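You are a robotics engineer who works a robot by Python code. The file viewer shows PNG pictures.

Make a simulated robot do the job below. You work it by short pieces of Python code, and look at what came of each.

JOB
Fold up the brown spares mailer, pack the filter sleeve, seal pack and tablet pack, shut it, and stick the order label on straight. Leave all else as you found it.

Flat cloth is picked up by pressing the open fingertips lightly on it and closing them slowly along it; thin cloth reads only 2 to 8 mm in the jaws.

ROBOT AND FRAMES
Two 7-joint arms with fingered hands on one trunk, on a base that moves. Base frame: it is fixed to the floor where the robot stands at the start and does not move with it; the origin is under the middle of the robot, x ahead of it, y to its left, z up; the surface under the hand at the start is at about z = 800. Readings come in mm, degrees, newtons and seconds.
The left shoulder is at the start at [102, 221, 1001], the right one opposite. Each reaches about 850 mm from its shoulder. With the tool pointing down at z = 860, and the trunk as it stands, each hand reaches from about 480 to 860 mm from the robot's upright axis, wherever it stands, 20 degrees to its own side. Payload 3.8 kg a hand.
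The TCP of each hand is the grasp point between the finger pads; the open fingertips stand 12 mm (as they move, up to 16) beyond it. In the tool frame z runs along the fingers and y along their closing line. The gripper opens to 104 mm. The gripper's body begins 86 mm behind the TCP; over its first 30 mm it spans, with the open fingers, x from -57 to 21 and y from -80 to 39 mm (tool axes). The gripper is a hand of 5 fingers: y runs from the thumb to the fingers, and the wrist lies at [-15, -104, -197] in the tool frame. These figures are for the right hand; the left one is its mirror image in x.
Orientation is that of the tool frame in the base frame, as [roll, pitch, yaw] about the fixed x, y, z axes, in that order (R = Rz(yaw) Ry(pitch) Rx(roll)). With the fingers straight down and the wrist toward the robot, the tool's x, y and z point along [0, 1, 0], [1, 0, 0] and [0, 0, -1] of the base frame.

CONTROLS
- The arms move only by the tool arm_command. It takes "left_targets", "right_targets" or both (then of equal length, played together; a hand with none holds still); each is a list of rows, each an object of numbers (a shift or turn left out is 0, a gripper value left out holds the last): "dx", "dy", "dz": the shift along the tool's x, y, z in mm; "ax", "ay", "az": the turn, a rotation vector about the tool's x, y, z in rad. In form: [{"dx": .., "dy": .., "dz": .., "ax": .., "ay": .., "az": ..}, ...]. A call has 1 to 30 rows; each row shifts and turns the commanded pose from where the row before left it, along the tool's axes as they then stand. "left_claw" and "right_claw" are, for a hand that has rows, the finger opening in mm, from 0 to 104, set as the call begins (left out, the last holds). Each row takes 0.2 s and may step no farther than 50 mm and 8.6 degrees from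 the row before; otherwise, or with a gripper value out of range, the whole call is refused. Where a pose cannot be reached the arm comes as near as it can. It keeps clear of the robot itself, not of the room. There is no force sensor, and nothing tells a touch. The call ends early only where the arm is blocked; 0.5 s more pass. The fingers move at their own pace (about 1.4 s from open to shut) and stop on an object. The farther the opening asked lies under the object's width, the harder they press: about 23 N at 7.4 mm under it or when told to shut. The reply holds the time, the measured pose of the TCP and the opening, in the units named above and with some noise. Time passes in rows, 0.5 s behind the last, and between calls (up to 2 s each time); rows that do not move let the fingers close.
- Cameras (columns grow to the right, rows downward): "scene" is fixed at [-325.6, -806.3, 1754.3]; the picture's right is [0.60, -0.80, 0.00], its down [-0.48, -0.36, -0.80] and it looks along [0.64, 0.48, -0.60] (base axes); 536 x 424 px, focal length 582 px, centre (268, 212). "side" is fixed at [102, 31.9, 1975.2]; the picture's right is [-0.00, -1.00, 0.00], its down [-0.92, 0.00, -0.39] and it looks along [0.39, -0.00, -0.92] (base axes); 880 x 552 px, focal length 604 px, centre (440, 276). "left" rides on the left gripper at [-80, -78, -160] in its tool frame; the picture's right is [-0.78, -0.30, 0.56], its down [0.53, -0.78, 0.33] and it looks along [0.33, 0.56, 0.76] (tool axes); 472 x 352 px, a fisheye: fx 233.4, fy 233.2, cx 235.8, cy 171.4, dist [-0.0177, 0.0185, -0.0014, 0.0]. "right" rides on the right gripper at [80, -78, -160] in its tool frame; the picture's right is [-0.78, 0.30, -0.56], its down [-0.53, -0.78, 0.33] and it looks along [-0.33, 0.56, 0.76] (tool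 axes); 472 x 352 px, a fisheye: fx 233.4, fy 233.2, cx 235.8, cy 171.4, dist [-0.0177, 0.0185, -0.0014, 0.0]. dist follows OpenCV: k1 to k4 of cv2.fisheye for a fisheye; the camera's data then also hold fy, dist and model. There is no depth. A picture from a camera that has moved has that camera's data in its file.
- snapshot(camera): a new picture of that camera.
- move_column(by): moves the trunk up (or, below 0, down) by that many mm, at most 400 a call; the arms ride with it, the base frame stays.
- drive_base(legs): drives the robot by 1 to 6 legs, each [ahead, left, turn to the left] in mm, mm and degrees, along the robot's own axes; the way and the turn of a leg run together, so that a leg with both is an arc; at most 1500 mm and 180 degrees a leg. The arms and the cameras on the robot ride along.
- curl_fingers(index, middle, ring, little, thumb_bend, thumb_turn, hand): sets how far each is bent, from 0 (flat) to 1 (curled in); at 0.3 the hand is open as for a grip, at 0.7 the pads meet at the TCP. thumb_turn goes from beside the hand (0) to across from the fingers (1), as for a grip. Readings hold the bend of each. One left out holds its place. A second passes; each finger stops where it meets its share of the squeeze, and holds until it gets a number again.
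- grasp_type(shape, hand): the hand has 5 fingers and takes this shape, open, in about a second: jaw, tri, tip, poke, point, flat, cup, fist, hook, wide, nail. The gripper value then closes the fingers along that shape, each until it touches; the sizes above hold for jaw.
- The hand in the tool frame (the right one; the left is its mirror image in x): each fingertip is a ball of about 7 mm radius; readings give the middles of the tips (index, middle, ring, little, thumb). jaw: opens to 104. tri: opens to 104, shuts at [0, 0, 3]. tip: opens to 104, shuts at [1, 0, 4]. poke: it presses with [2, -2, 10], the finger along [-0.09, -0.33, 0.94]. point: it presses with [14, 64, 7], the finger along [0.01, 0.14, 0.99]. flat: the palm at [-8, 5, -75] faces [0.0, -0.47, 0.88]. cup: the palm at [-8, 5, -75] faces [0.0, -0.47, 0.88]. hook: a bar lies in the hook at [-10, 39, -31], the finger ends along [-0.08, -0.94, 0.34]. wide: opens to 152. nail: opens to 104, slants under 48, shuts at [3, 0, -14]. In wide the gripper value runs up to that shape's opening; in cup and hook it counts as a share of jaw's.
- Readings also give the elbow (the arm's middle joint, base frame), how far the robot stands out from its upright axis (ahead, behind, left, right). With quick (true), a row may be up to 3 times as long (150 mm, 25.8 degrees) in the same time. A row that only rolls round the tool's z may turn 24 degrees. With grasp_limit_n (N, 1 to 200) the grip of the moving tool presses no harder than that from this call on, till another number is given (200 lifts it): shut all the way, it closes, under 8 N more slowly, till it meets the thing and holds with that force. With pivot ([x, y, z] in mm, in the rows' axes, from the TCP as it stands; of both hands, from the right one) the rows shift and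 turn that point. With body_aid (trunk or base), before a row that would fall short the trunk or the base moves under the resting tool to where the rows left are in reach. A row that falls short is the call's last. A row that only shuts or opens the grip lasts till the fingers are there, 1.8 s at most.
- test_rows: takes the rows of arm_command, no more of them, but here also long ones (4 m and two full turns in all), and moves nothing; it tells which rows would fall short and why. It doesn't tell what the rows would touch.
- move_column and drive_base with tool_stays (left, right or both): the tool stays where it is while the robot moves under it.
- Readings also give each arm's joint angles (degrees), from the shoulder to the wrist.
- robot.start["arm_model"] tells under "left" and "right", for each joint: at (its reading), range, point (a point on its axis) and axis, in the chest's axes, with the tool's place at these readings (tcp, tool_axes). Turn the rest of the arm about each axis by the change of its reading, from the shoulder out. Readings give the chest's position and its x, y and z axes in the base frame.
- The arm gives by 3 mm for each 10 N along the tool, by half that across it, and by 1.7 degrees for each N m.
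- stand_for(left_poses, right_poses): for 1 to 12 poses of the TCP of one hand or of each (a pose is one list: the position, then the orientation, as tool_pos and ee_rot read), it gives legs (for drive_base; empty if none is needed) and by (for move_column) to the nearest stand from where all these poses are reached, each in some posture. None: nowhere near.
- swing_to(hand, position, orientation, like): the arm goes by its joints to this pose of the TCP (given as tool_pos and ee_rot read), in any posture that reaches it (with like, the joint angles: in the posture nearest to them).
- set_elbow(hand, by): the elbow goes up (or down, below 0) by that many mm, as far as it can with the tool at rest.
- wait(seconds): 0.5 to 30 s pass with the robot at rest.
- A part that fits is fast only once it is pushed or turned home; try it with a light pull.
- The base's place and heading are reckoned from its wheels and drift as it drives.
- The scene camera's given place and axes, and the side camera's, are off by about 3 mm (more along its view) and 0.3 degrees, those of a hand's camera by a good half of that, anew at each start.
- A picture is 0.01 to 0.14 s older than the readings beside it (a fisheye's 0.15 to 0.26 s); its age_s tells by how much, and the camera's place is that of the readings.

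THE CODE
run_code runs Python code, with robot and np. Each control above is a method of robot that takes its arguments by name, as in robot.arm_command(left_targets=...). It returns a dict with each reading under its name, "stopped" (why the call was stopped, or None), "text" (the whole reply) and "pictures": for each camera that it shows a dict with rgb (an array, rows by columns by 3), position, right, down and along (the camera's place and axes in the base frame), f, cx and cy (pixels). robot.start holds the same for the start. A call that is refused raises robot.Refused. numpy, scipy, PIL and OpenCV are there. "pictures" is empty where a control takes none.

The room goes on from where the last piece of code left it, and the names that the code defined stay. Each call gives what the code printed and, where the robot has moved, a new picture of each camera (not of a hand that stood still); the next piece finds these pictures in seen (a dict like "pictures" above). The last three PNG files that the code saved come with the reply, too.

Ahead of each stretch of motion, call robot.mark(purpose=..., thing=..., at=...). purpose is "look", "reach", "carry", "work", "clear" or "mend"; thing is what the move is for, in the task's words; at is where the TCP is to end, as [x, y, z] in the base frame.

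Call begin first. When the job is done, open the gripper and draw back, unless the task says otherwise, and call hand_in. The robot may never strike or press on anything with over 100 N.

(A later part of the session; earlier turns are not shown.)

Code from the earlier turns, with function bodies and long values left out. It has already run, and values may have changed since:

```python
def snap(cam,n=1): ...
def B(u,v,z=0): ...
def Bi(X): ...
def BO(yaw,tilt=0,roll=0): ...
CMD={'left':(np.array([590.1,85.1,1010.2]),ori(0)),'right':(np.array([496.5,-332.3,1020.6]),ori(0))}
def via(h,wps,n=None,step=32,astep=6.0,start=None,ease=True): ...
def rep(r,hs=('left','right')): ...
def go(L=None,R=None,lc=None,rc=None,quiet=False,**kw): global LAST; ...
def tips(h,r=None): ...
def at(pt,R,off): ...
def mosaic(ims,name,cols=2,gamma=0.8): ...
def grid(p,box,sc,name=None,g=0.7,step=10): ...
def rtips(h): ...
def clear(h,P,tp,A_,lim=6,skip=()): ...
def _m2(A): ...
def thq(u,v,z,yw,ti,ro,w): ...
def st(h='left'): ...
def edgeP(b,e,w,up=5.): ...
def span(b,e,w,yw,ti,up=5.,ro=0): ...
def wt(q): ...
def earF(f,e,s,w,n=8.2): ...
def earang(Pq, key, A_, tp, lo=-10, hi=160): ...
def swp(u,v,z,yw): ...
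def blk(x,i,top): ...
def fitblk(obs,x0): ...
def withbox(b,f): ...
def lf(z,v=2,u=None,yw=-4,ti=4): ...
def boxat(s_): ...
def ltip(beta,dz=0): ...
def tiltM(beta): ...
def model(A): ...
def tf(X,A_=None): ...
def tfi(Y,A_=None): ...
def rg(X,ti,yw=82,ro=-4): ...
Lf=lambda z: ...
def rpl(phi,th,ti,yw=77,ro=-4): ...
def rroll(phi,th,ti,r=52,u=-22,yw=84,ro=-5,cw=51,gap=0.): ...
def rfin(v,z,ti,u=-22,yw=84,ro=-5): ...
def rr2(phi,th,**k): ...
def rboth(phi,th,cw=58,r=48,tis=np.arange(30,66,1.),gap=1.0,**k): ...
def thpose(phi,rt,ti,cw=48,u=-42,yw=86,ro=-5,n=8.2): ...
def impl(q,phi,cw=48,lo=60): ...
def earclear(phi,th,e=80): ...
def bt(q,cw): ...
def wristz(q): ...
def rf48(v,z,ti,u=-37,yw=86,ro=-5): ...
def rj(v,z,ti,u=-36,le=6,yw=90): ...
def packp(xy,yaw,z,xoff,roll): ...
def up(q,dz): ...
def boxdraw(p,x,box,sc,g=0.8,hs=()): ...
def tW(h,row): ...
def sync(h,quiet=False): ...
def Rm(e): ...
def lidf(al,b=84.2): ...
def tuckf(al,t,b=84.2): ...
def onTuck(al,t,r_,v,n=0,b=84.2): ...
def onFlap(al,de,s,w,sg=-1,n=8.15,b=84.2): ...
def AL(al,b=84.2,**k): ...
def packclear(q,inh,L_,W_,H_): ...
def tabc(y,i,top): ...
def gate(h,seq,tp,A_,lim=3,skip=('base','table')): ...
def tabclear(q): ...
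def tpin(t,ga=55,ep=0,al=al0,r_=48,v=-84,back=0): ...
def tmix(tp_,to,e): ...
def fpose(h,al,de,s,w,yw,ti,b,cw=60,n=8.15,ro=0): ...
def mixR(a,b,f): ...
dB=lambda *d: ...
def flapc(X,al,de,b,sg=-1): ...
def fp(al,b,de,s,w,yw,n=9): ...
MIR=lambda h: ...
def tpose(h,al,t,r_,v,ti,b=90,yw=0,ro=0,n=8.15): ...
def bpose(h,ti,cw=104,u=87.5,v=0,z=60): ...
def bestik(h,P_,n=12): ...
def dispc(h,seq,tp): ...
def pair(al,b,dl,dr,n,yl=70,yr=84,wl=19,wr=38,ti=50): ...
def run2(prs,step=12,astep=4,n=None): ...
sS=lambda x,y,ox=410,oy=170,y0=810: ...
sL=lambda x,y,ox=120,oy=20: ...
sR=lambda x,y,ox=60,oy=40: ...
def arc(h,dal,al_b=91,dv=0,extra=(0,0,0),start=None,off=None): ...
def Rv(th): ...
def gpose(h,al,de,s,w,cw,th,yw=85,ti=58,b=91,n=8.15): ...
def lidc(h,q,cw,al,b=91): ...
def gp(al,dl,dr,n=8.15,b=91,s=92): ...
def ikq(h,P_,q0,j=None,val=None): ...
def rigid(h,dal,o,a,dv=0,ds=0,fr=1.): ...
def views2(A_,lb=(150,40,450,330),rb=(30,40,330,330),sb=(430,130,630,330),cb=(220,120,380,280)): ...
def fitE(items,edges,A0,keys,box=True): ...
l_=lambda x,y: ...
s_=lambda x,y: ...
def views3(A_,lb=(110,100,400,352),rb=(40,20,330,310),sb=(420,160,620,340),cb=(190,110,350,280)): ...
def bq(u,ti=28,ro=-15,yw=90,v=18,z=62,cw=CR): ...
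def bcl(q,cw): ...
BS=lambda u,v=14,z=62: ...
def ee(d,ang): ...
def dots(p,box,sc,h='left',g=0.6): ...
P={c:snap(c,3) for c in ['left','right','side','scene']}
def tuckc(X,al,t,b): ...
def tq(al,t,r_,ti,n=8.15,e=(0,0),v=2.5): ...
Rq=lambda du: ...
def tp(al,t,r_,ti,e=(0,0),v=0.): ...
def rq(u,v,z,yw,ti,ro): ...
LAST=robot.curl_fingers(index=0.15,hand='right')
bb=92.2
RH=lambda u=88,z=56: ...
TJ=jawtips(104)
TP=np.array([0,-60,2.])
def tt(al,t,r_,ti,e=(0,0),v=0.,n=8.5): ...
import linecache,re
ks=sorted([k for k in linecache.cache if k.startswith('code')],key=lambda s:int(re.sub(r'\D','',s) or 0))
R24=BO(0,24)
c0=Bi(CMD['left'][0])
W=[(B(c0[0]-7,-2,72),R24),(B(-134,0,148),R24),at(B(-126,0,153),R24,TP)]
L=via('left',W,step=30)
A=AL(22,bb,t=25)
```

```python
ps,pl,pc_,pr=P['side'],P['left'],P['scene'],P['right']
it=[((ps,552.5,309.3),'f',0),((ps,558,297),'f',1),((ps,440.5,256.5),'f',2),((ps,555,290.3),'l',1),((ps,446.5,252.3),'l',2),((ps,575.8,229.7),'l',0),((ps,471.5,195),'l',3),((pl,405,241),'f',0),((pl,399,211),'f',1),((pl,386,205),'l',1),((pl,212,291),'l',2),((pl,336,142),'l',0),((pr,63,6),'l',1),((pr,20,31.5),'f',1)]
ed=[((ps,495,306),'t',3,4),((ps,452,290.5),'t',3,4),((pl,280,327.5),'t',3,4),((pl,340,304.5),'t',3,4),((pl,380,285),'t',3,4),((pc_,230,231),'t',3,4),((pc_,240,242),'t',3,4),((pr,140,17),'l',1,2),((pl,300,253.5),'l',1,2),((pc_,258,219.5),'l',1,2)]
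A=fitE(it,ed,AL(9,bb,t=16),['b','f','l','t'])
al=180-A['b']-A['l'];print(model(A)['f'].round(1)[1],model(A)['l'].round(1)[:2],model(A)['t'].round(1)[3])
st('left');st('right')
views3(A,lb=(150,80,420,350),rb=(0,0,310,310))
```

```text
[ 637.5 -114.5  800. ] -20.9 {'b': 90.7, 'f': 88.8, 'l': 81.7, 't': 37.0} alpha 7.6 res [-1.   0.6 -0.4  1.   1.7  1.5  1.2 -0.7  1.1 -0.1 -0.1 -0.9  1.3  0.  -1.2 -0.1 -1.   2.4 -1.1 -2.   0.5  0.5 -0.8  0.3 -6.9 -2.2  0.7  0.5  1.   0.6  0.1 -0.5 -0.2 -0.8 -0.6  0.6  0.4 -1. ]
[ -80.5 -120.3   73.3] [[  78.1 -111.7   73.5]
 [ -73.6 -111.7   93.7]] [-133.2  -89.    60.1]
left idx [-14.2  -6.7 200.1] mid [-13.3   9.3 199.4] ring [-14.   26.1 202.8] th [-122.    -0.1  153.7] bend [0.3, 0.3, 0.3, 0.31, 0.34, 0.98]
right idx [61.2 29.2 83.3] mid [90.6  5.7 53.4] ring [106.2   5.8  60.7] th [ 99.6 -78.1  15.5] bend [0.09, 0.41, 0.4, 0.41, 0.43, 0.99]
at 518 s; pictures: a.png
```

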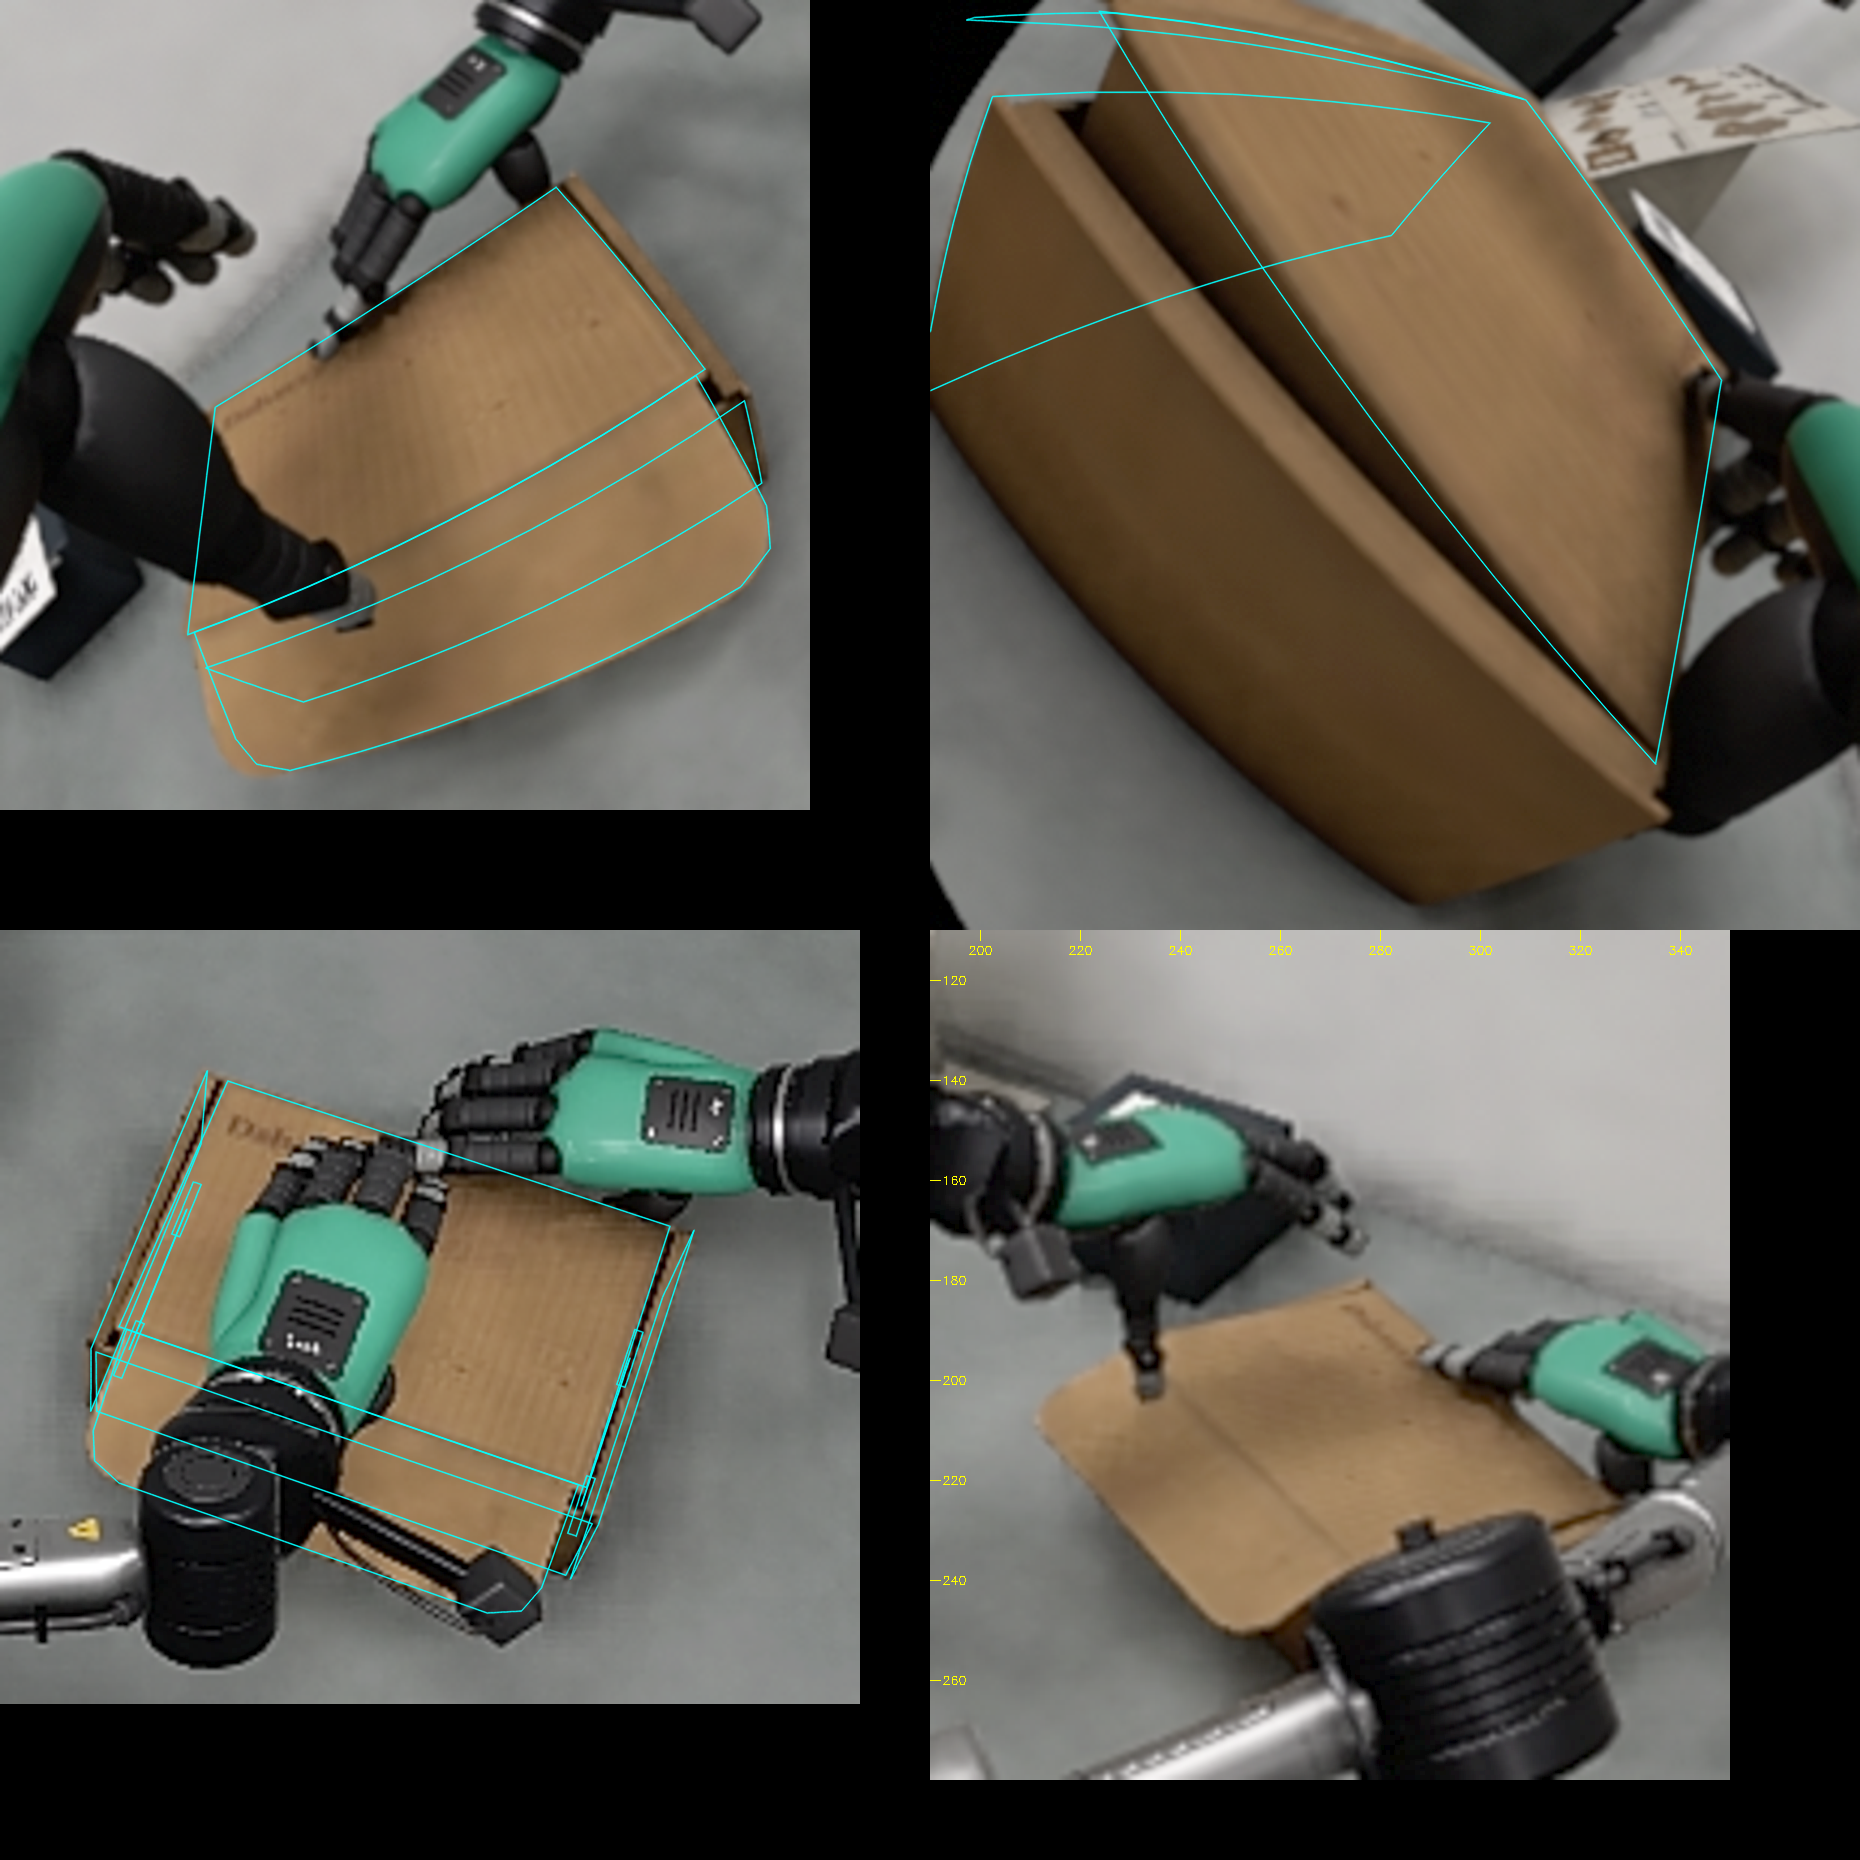

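```python
ed2=ed+[((pl,218.5,315),'t',6,7),((pl,217,305),'t',6,7),((pl,397,230),'t',0,1),((pr,170,15),'t',6,7),((pr,185,24),'t',6,7)]
A=fitE(it,ed2,AL(8,bb,t=14),['b','f','l','t'])
al=180-A['b']-A['l'];print(model(A)['f'].round(1)[1],model(A)['l'].round(1)[:2],model(A)['t'].round(1)[3])
st('left');st('right')
views3(A,lb=(150,80,420,350),rb=(0,0,310,310))
```

```text
[ 637.3 -114.4  800. ] -20.8 {'b': 90.3, 'f': 88.9, 'l': 82.1, 't': 18.1} alpha 7.6 res [-1.   0.6 -0.3  1.   1.7  1.7  1.3 -0.9  1.1 -0.2 -0.1 -1.2  1.3 -0.1 -1.2 -0.1 -1.   2.4 -1.3 -2.4  0.5  0.3 -1.   0.2 -6.5 -1.9  0.7  0.6  1.5  1.  -1.  -1.6 -1.2  1.9  2.2  0.7  0.9 -0.8 -0.4
 -0.4 -0.4  0.3  0.9]
[ -80.4 -120.3   73.3] [[  78.6 -111.7   73.5]
 [ -73.  -111.7   93.7]] [-140.4  -89.    81.3]
left idx [-14.   -6.7 200.1] mid [-13.1   9.3 199.4] ring [-13.7  26.1 202.8] th [-121.8    0.   153.7] bend [0.3, 0.3, 0.3, 0.31, 0.34, 0.98]
right idx [61.4 29.  83.3] mid [90.9  5.4 53.4] ring [106.4   5.5  60.7] th [ 99.7 -78.3  15.5] bend [0.09, 0.41, 0.4, 0.41, 0.43, 0.99]
at 518 s; pictures: a.png
```

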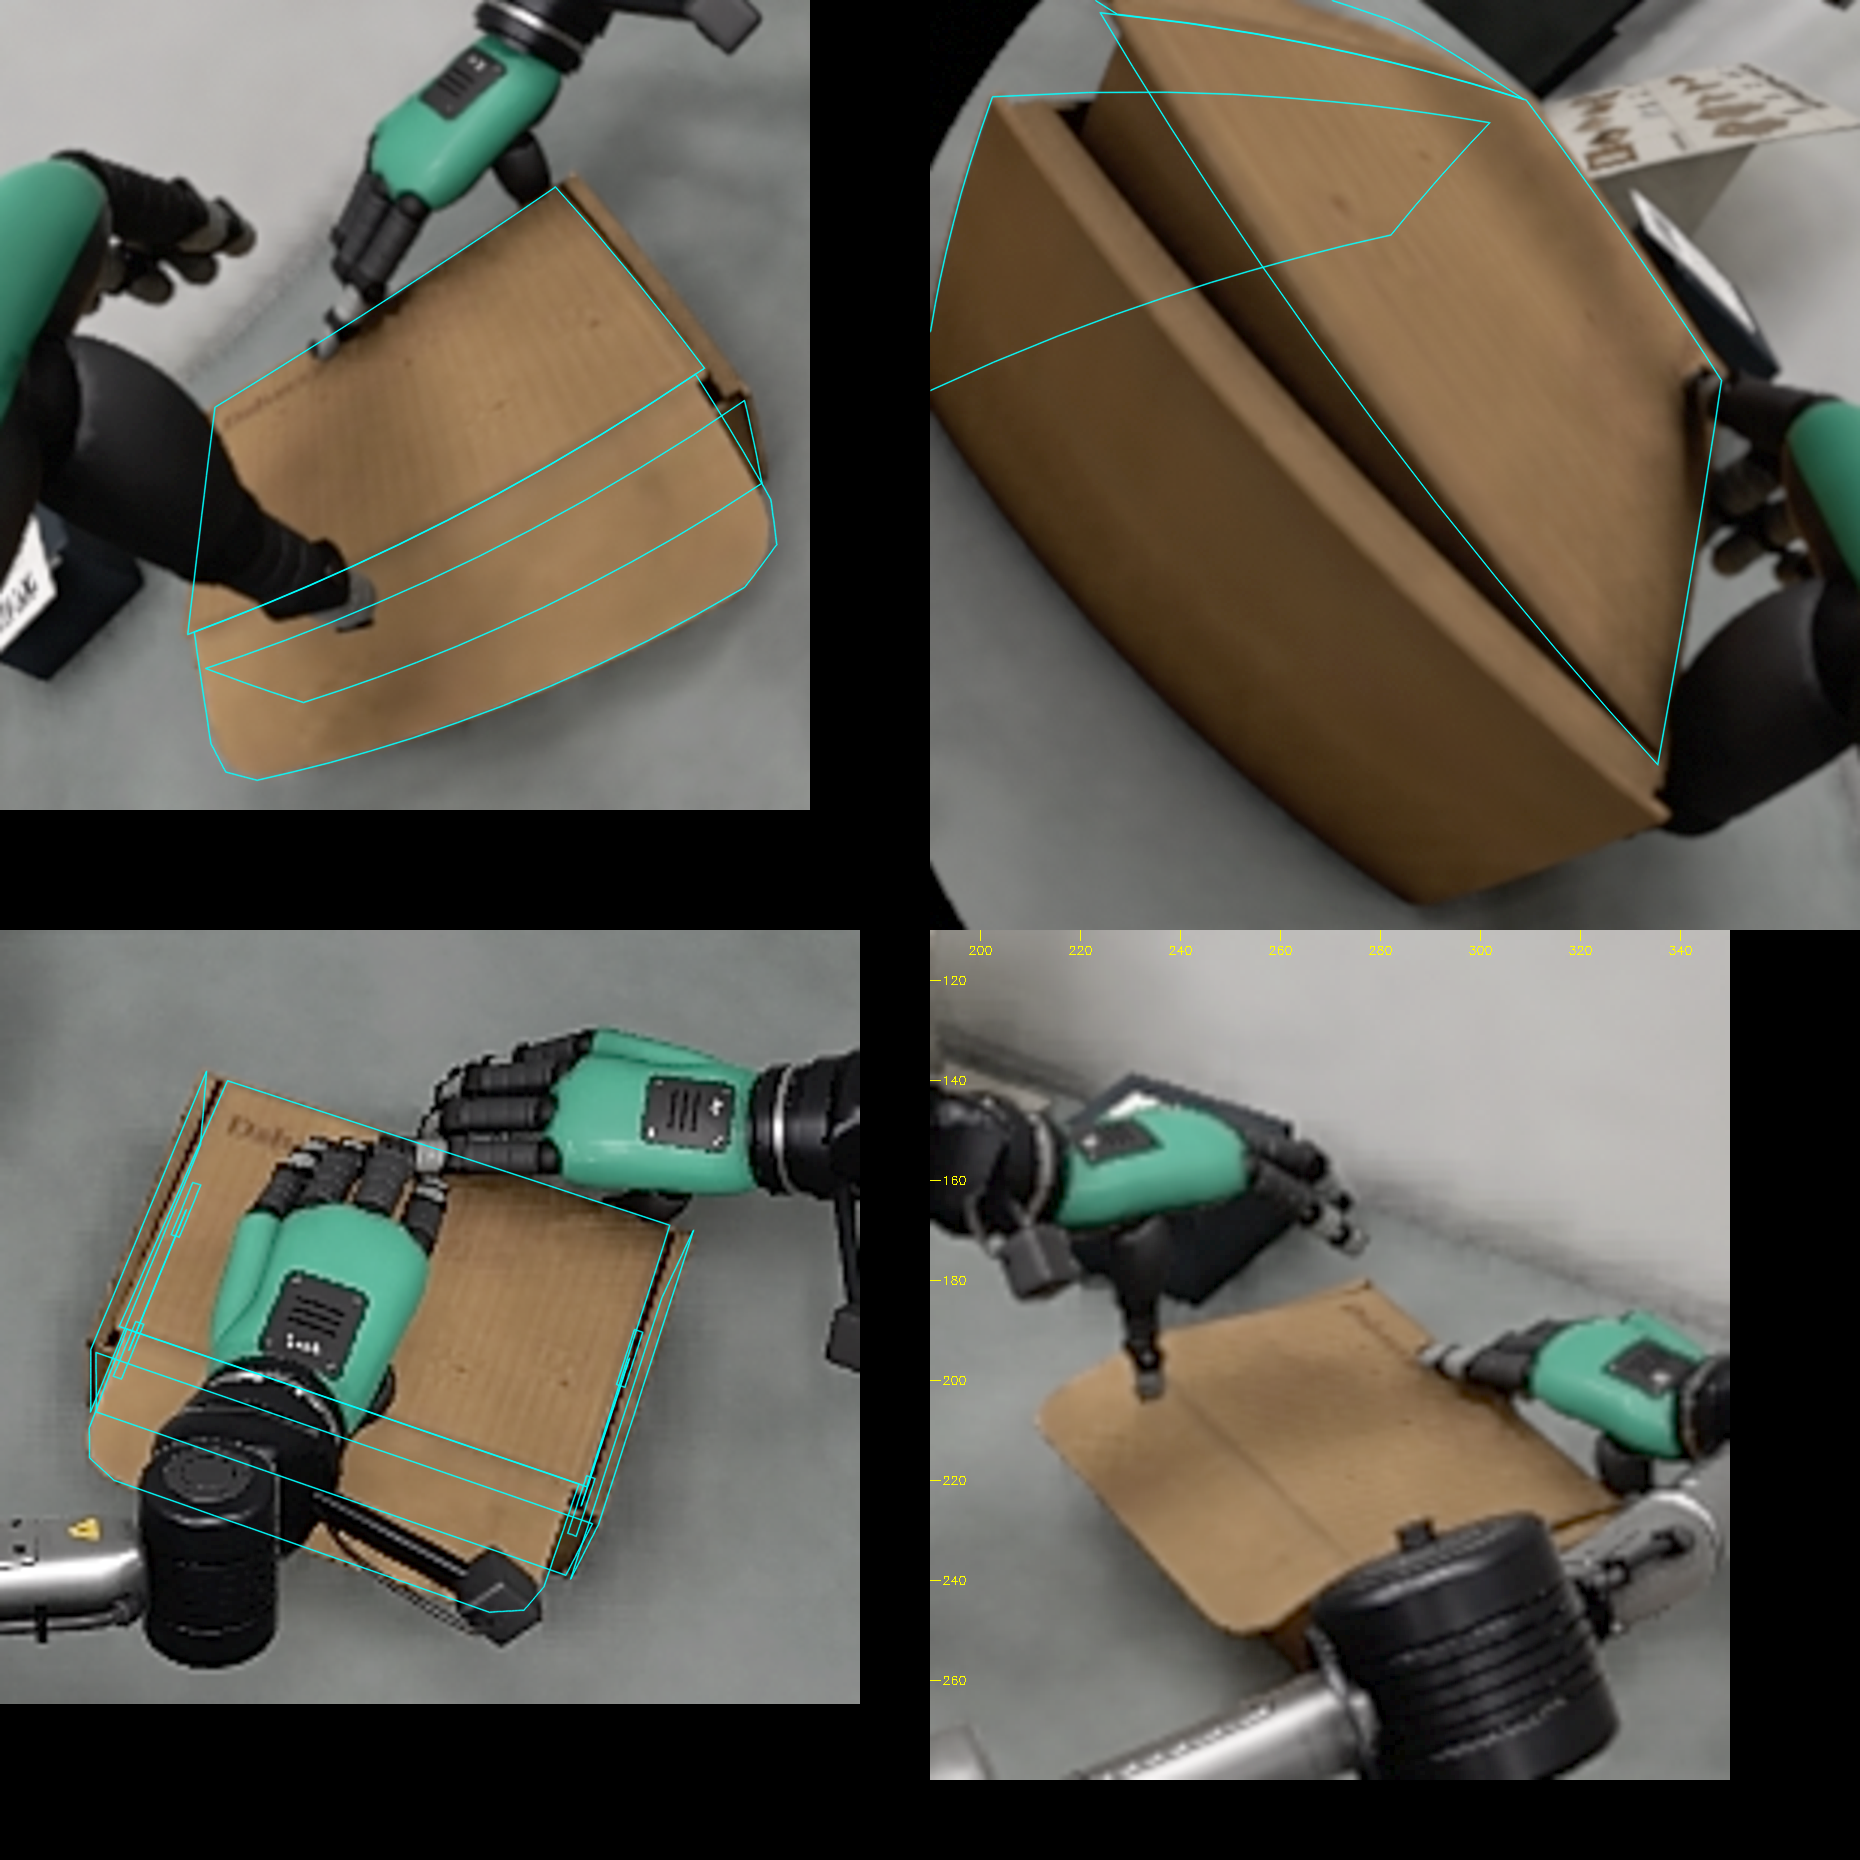

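```python
bb=90.5
p0=tt(7.6,18,58,24,n=13)
W=[tt(4,19,58,24,n=10),tt(1.3,23,58,24,ee(1,60),n=10),tt(2.2,40,57,26,ee(3,45)),tt(3.3,55,55.5,28,ee(5,30)),tt(4.5,66,54.5,30,ee(7,15)),tt(6.5,75,53.5,30,ee(9,5))]
L=via('left',[p0],n=3,ease=False)+via('left',W,n=16,start=p0,ease=False)
print([Bi(p[0]+p[1]@TP).round(0).tolist() for p in L])
print([clear('left',p,TJ,AL(6.5,bb,t=75),10,skip=('t',)) for p in L[-3:]])
robot.mark(purpose='work',thing='tuck flap of the mailer',at=[float(x) for x in L[-1][0]])
go(L=L);rep(LAST,['right']);st('left');st('right');print(rtips('left')[4],rtips('right')[:2])
for c in ['left','right','side','scene']: P[c]=snap(c,2)
A=AL(6.5,bb,t=75);views3(A,lb=(170,80,440,350),rb=(0,0,310,310))
```

```text
[[-126.0, 1.0, 134.0], [-129.0, 1.0, 115.0], [-133.0, -0.0, 96.0], [-133.0, 0.0, 91.0], [-133.0, 0.0, 86.0], [-133.0, 0.0, 81.0], [-133.0, -0.0, 76.0], [-133.0, 0.0, 71.0], [-132.0, 0.0, 66.0], [-131.0, 0.0, 61.0], [-128.0, 0.0, 56.0], [-125.0, 0.0, 51.0], [-121.0, 0.0, 47.0], [-116.0, 0.0, 44.0], [-111.0, 0.0, 41.0], [-106.0, -0.0, 41.0], [-101.0, 0.0, 40.0], [-97.0, 0.0, 41.0], [-92.0, 0.0, 43.0]]
[[(8.3, 'l', 'miT'), (9.1, 'l', 'ixT')], [(8.9, 'f', 'thT'), (9.9, 'l', 'miT')], [(4.2, 'f', 'thT')]]
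t 522.3 stopped: None
  left box [-44.6  -0.8  74.4] err [-3.5  0.4 -0.7] rot err [ 0.5  0.9 -0.2] w 96.4 q [ 122   21 -103  110   30  -63   91] elb [ 377  298 1059]
t 522.3 stopped: None
  right box [ 92.8 -40.3  36.8] err [ 2.6 -3.8  1.3] rot err [-0.   0.3 -0.3] w 121.1 q [-55 146  46  51  10  63  76] elb [ 350 -368 1055]
left idx [  8.1  -6.3 100.5] mid [  8.9   9.7 100. ] ring [  7.9  26.5 103.3] th [-101.6    0.4   42.9] bend [0.3, 0.3, 0.3, 0.31, 0.34, 0.98]
right idx [59.8 29.6 83.7] mid [97.   2.1 52. ] ring [109.7   4.4  59.4] th [103.  -80.1  15.6] bend [0.06, 0.43, 0.4, 0.41, 0.46, 0.99]
[ -1.  -65.1  -0.1] [[ 14.5  88.1 -14.5]
 [-13.1  43.1   4.5]]
at 525 s; pictures: scene, left, side, a.png
```

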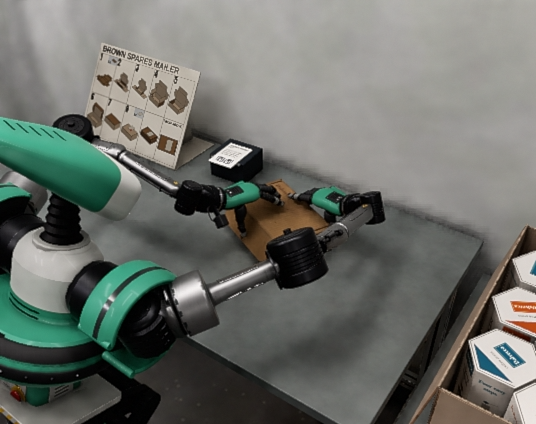

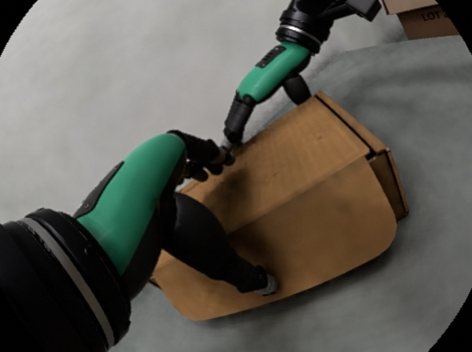

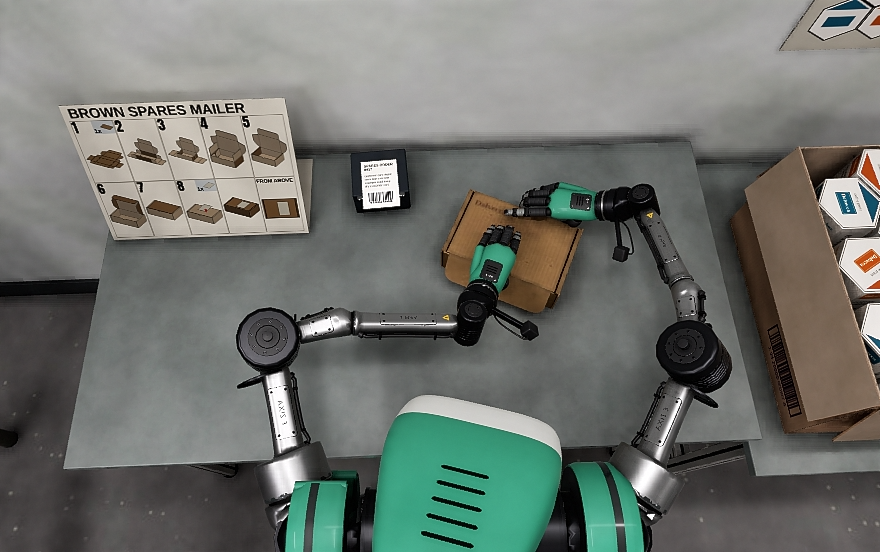

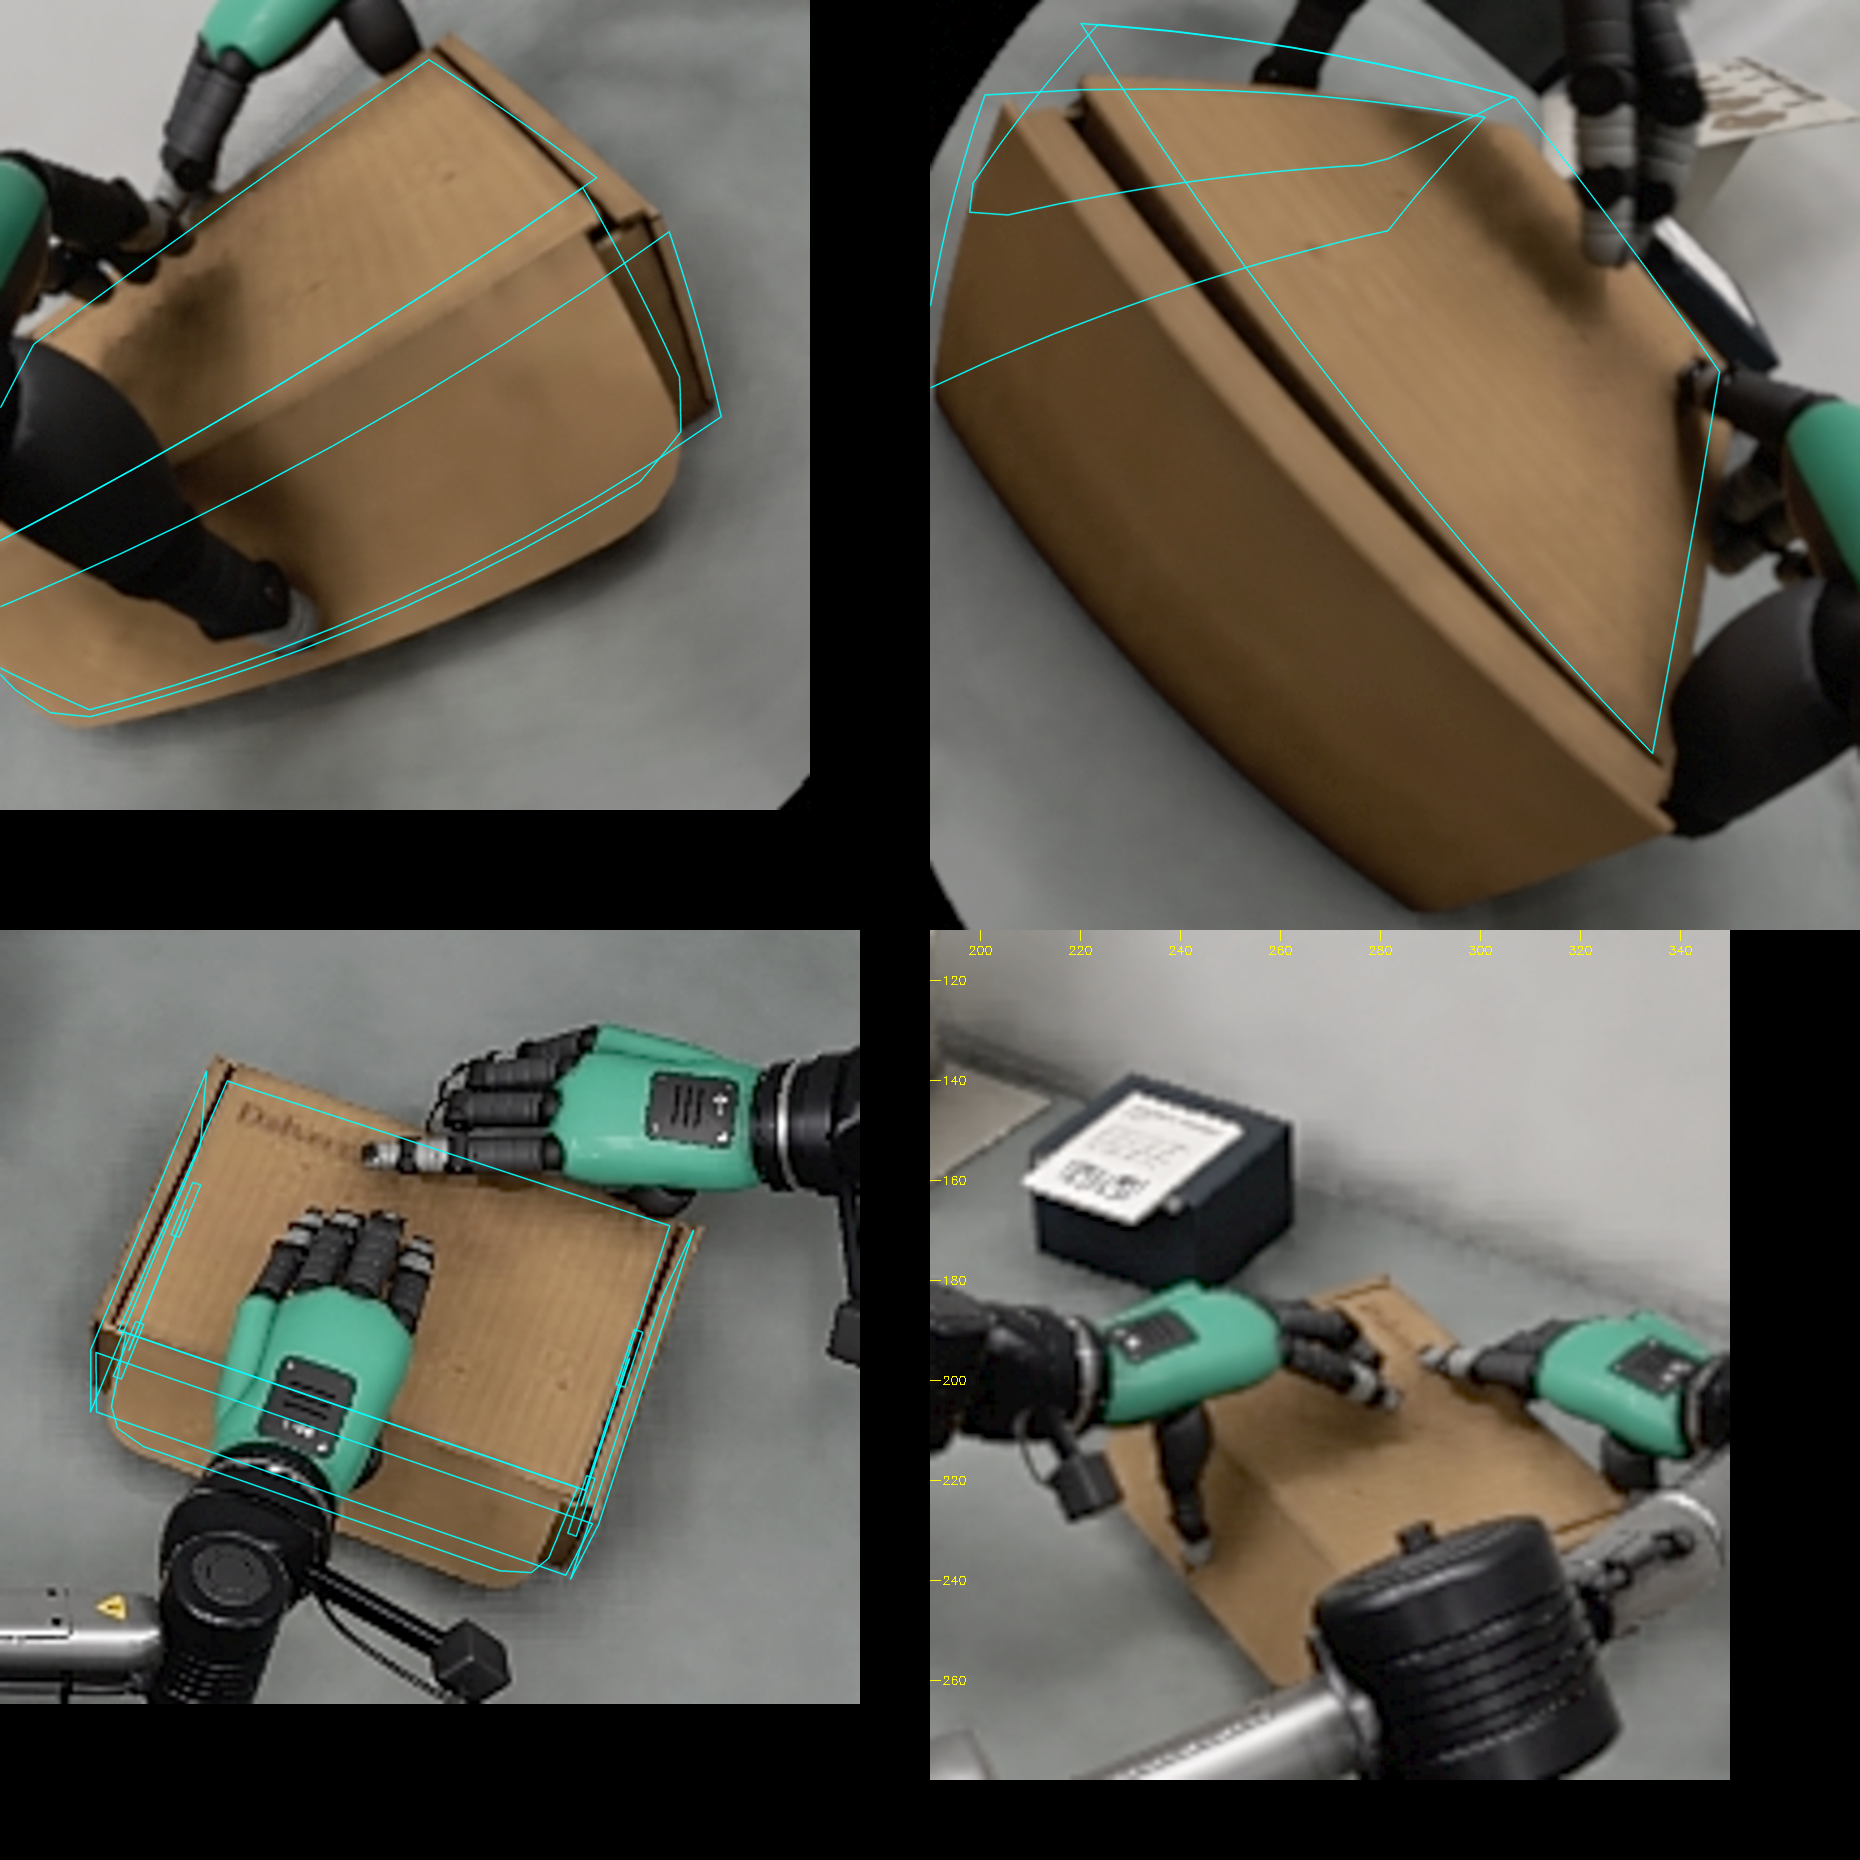

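```python
for c in ['left','right','side','scene']: P[c]=snap(c,3)
mosaic([grid(P['side'],(430,185,600,325),5.5,step=10),grid(P['left'],(140,80,420,330),3.3,step=10),grid(P['scene'],(205,165,335,265),6.7,step=10),grid(P['right'],(0,0,300,330),2.6,step=20)],'a.png',gamma=0.85)
```

```text
at 530 s; pictures: a.png
```

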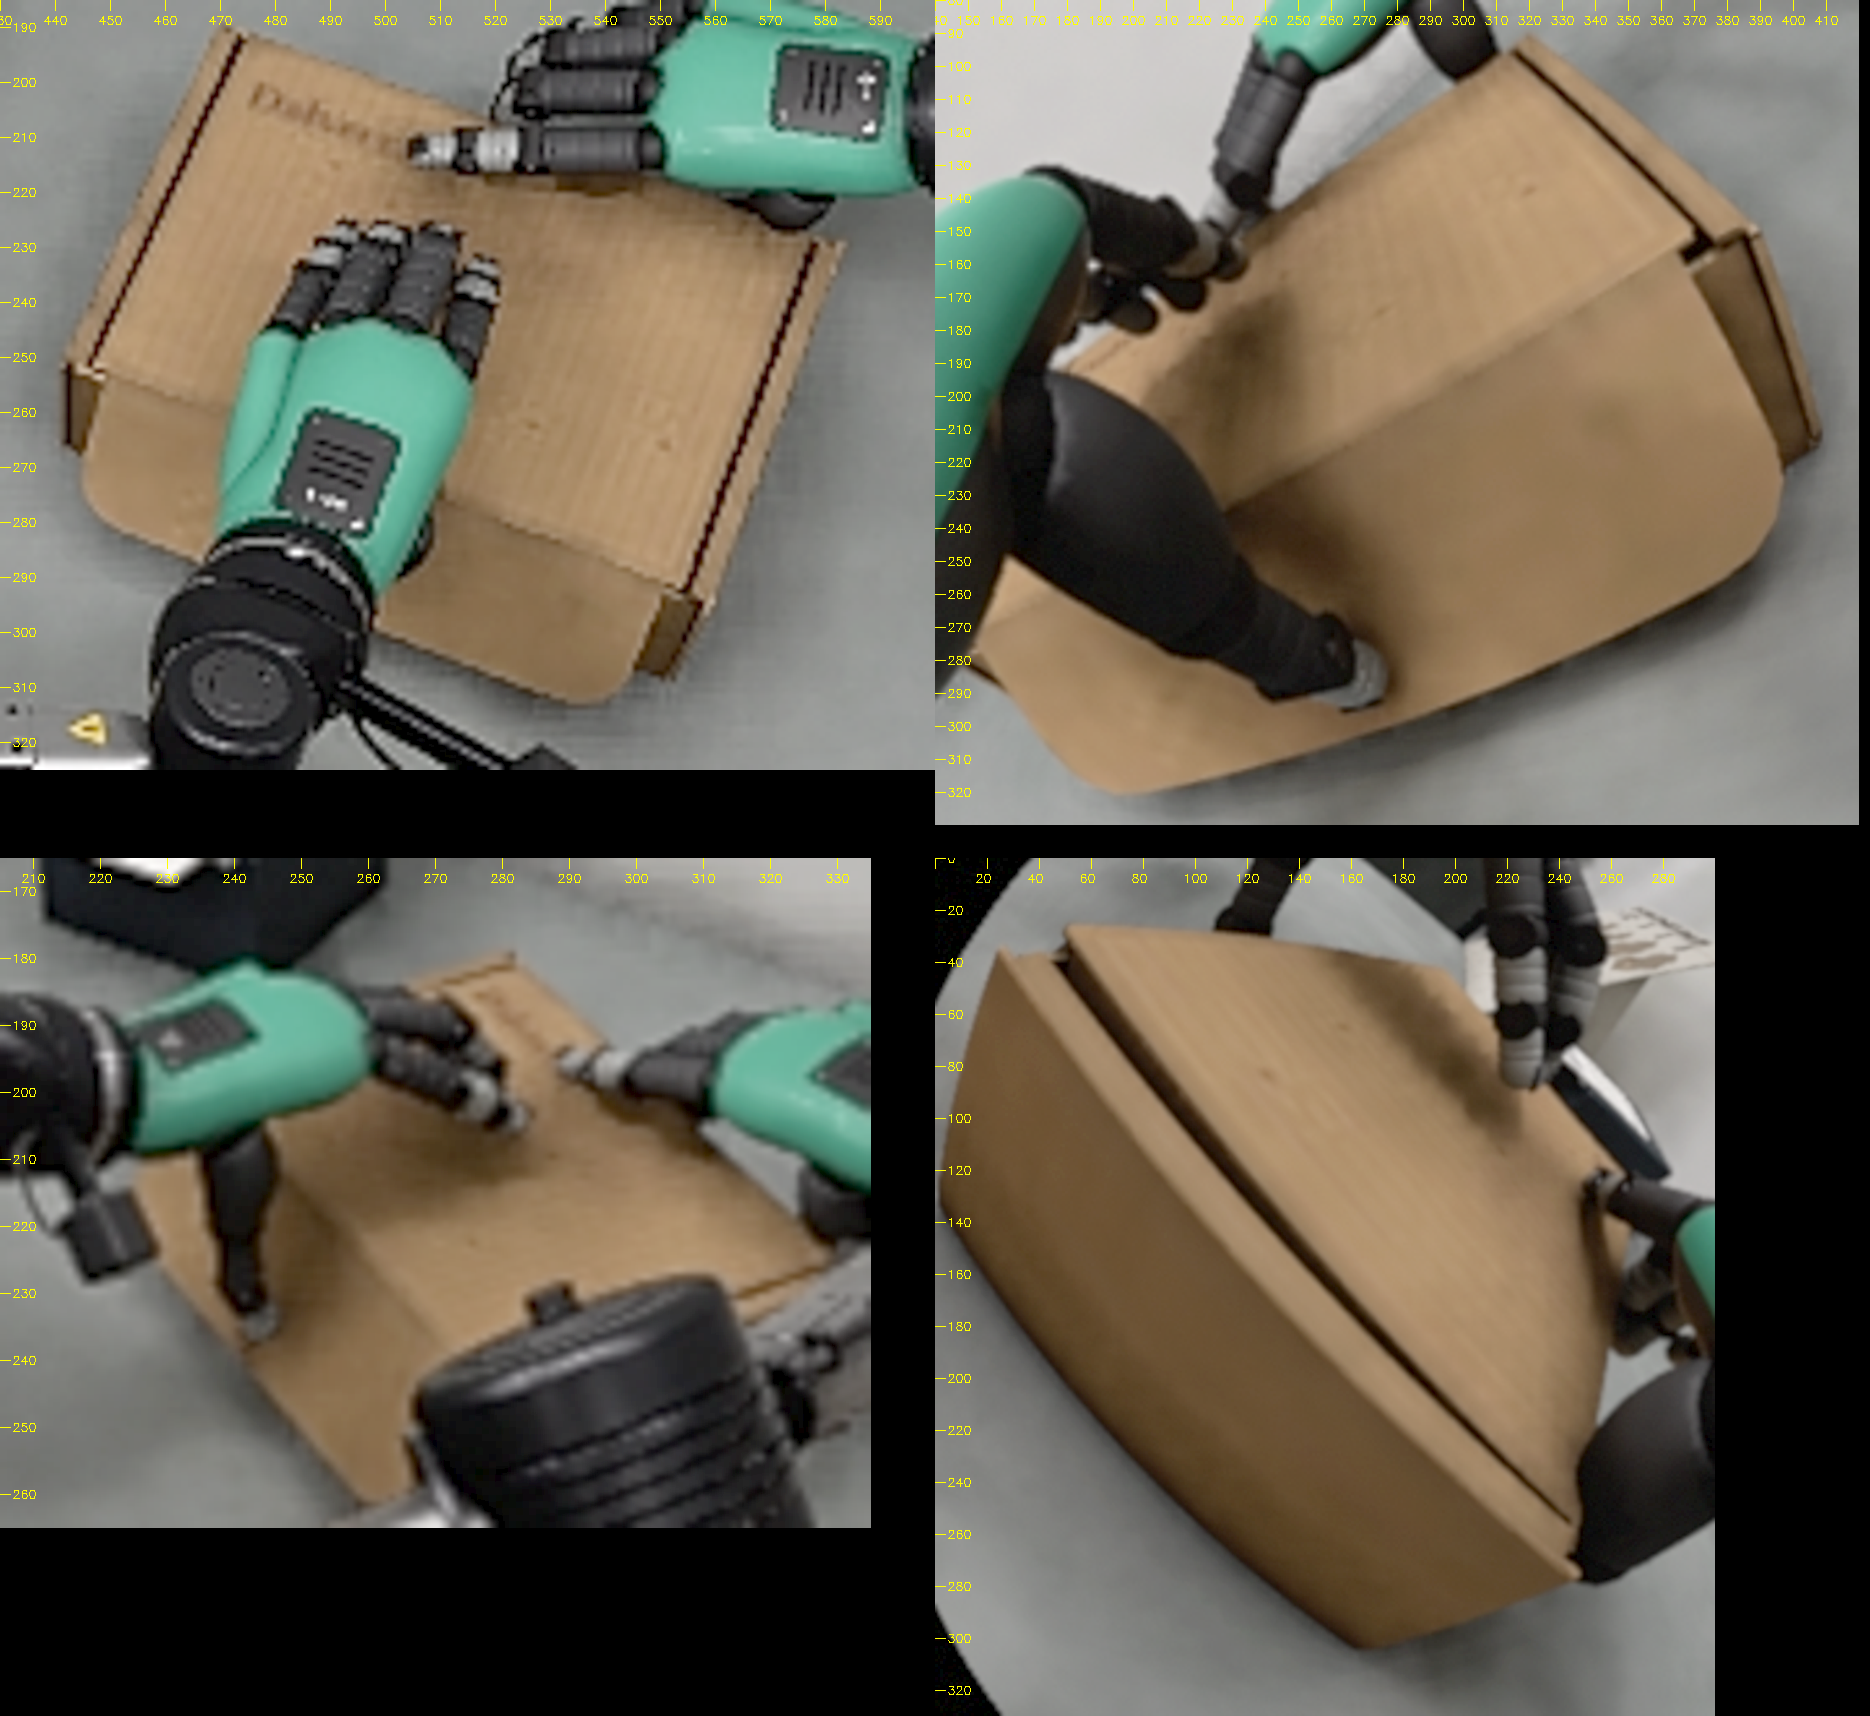

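```python
ps,pl,pc_,pr=P['side'],P['left'],P['scene'],P['right']
it=[((ps,551.5,307.5),'f',0),((ps,557,294),'f',1),((ps,442.5,252.5),'f',2),((ps,554,292.5),'l',1),((ps,446.5,251.3),'l',2),((ps,577,229),'l',0),((ps,474.5,191.5),'l',3),((pl,405.5,214),'f',0),((pl,386,151),'f',1),((pl,370,150.5),'l',1),((pl,315,95.5),'l',0),((pr,51,26.5),'l',1),((pr,195,42),'l',2),((pr,246,251),'l',0)]
ed=[((ps,510,304.2),'t',3,4),((ps,530,311.7),'t',3,4),((ps,458,284),'t',3,4),((pl,240,311),'t',3,4),((pl,310,287.7),'t',3,4),((pl,360,264),'t',3,4),((pc_,245,242.5),'t',3,4),((pc_,255,254.5),'t',3,4),((pl,300,196),'l',1,2),((pc_,258,223),'l',1,2),((pl,380,181),'t',0,1),((pl,391,203.5),'t',0,1),((pl,166,294),'t',6,7),((ps,546.5,301),'t',0,1),((ps,446.5,263),'t',6,7)]
A=fitE(it,ed,AL(3,bb,t=60),['b','f','l','t'])
al=180-A['b']-A['l'];print(model(A)['f'].round(1)[1],model(A)['l'].round(1)[:2],model(A)['t'].round(1)[3])
st('left');st('right');print(tuckc(tips('left')[4],al,A['t'],A['b']),'cmd thumb',Bi(CMD['left'][0]+CMD['left'][1]@TP))
views3(A,lb=(140,80,420,340),rb=(0,0,310,310))
```

```text
[ 645.4 -117.3  800. ] -22.4 {'b': 93.1, 'f': 89.8, 'l': 84.1, 't': 64.4} alpha 2.8 res [-0.3 -0.3  0.5  0.6  0.9 -0.2  0.2 -1.5  1.2  0.3 -0.3 -1.   0.4  0.7 -0.9  1.  -1.6  2.  -0.4  0.3 -2.1  2.4 -4.5  0.  -1.  -0.4 -2.9  5.2  1.7  1.6  0.9 -1.2  0.3 -0.3 -1.4 -0.8  1.2  0.1  0.2
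  0.  -0.1 -2.1  0.4]
[ -79.3 -120.3   73.3] [[  75.  -111.7   73.4]
 [ -77.8 -111.7   80.9]] [-110.4  -89.    20.6]
left idx [ -0.3  -6.5 100.5] mid [  0.1   9.5 100. ] ring [ -1.5  26.3 103.3] th [-110.2   -2.7   42.9] bend [0.3, 0.3, 0.3, 0.31, 0.34, 0.98]
right idx [50.3 30.8 83.7] mid [88.3  4.3 52. ] ring [101.    6.9  59.4] th [ 96.5 -77.7  15.6] bend [0.06, 0.43, 0.4, 0.41, 0.46, 0.99]
[48.8 10.5] cmd thumb [-100.8   -2.9   43.4]
at 530 s; pictures: a.png
```

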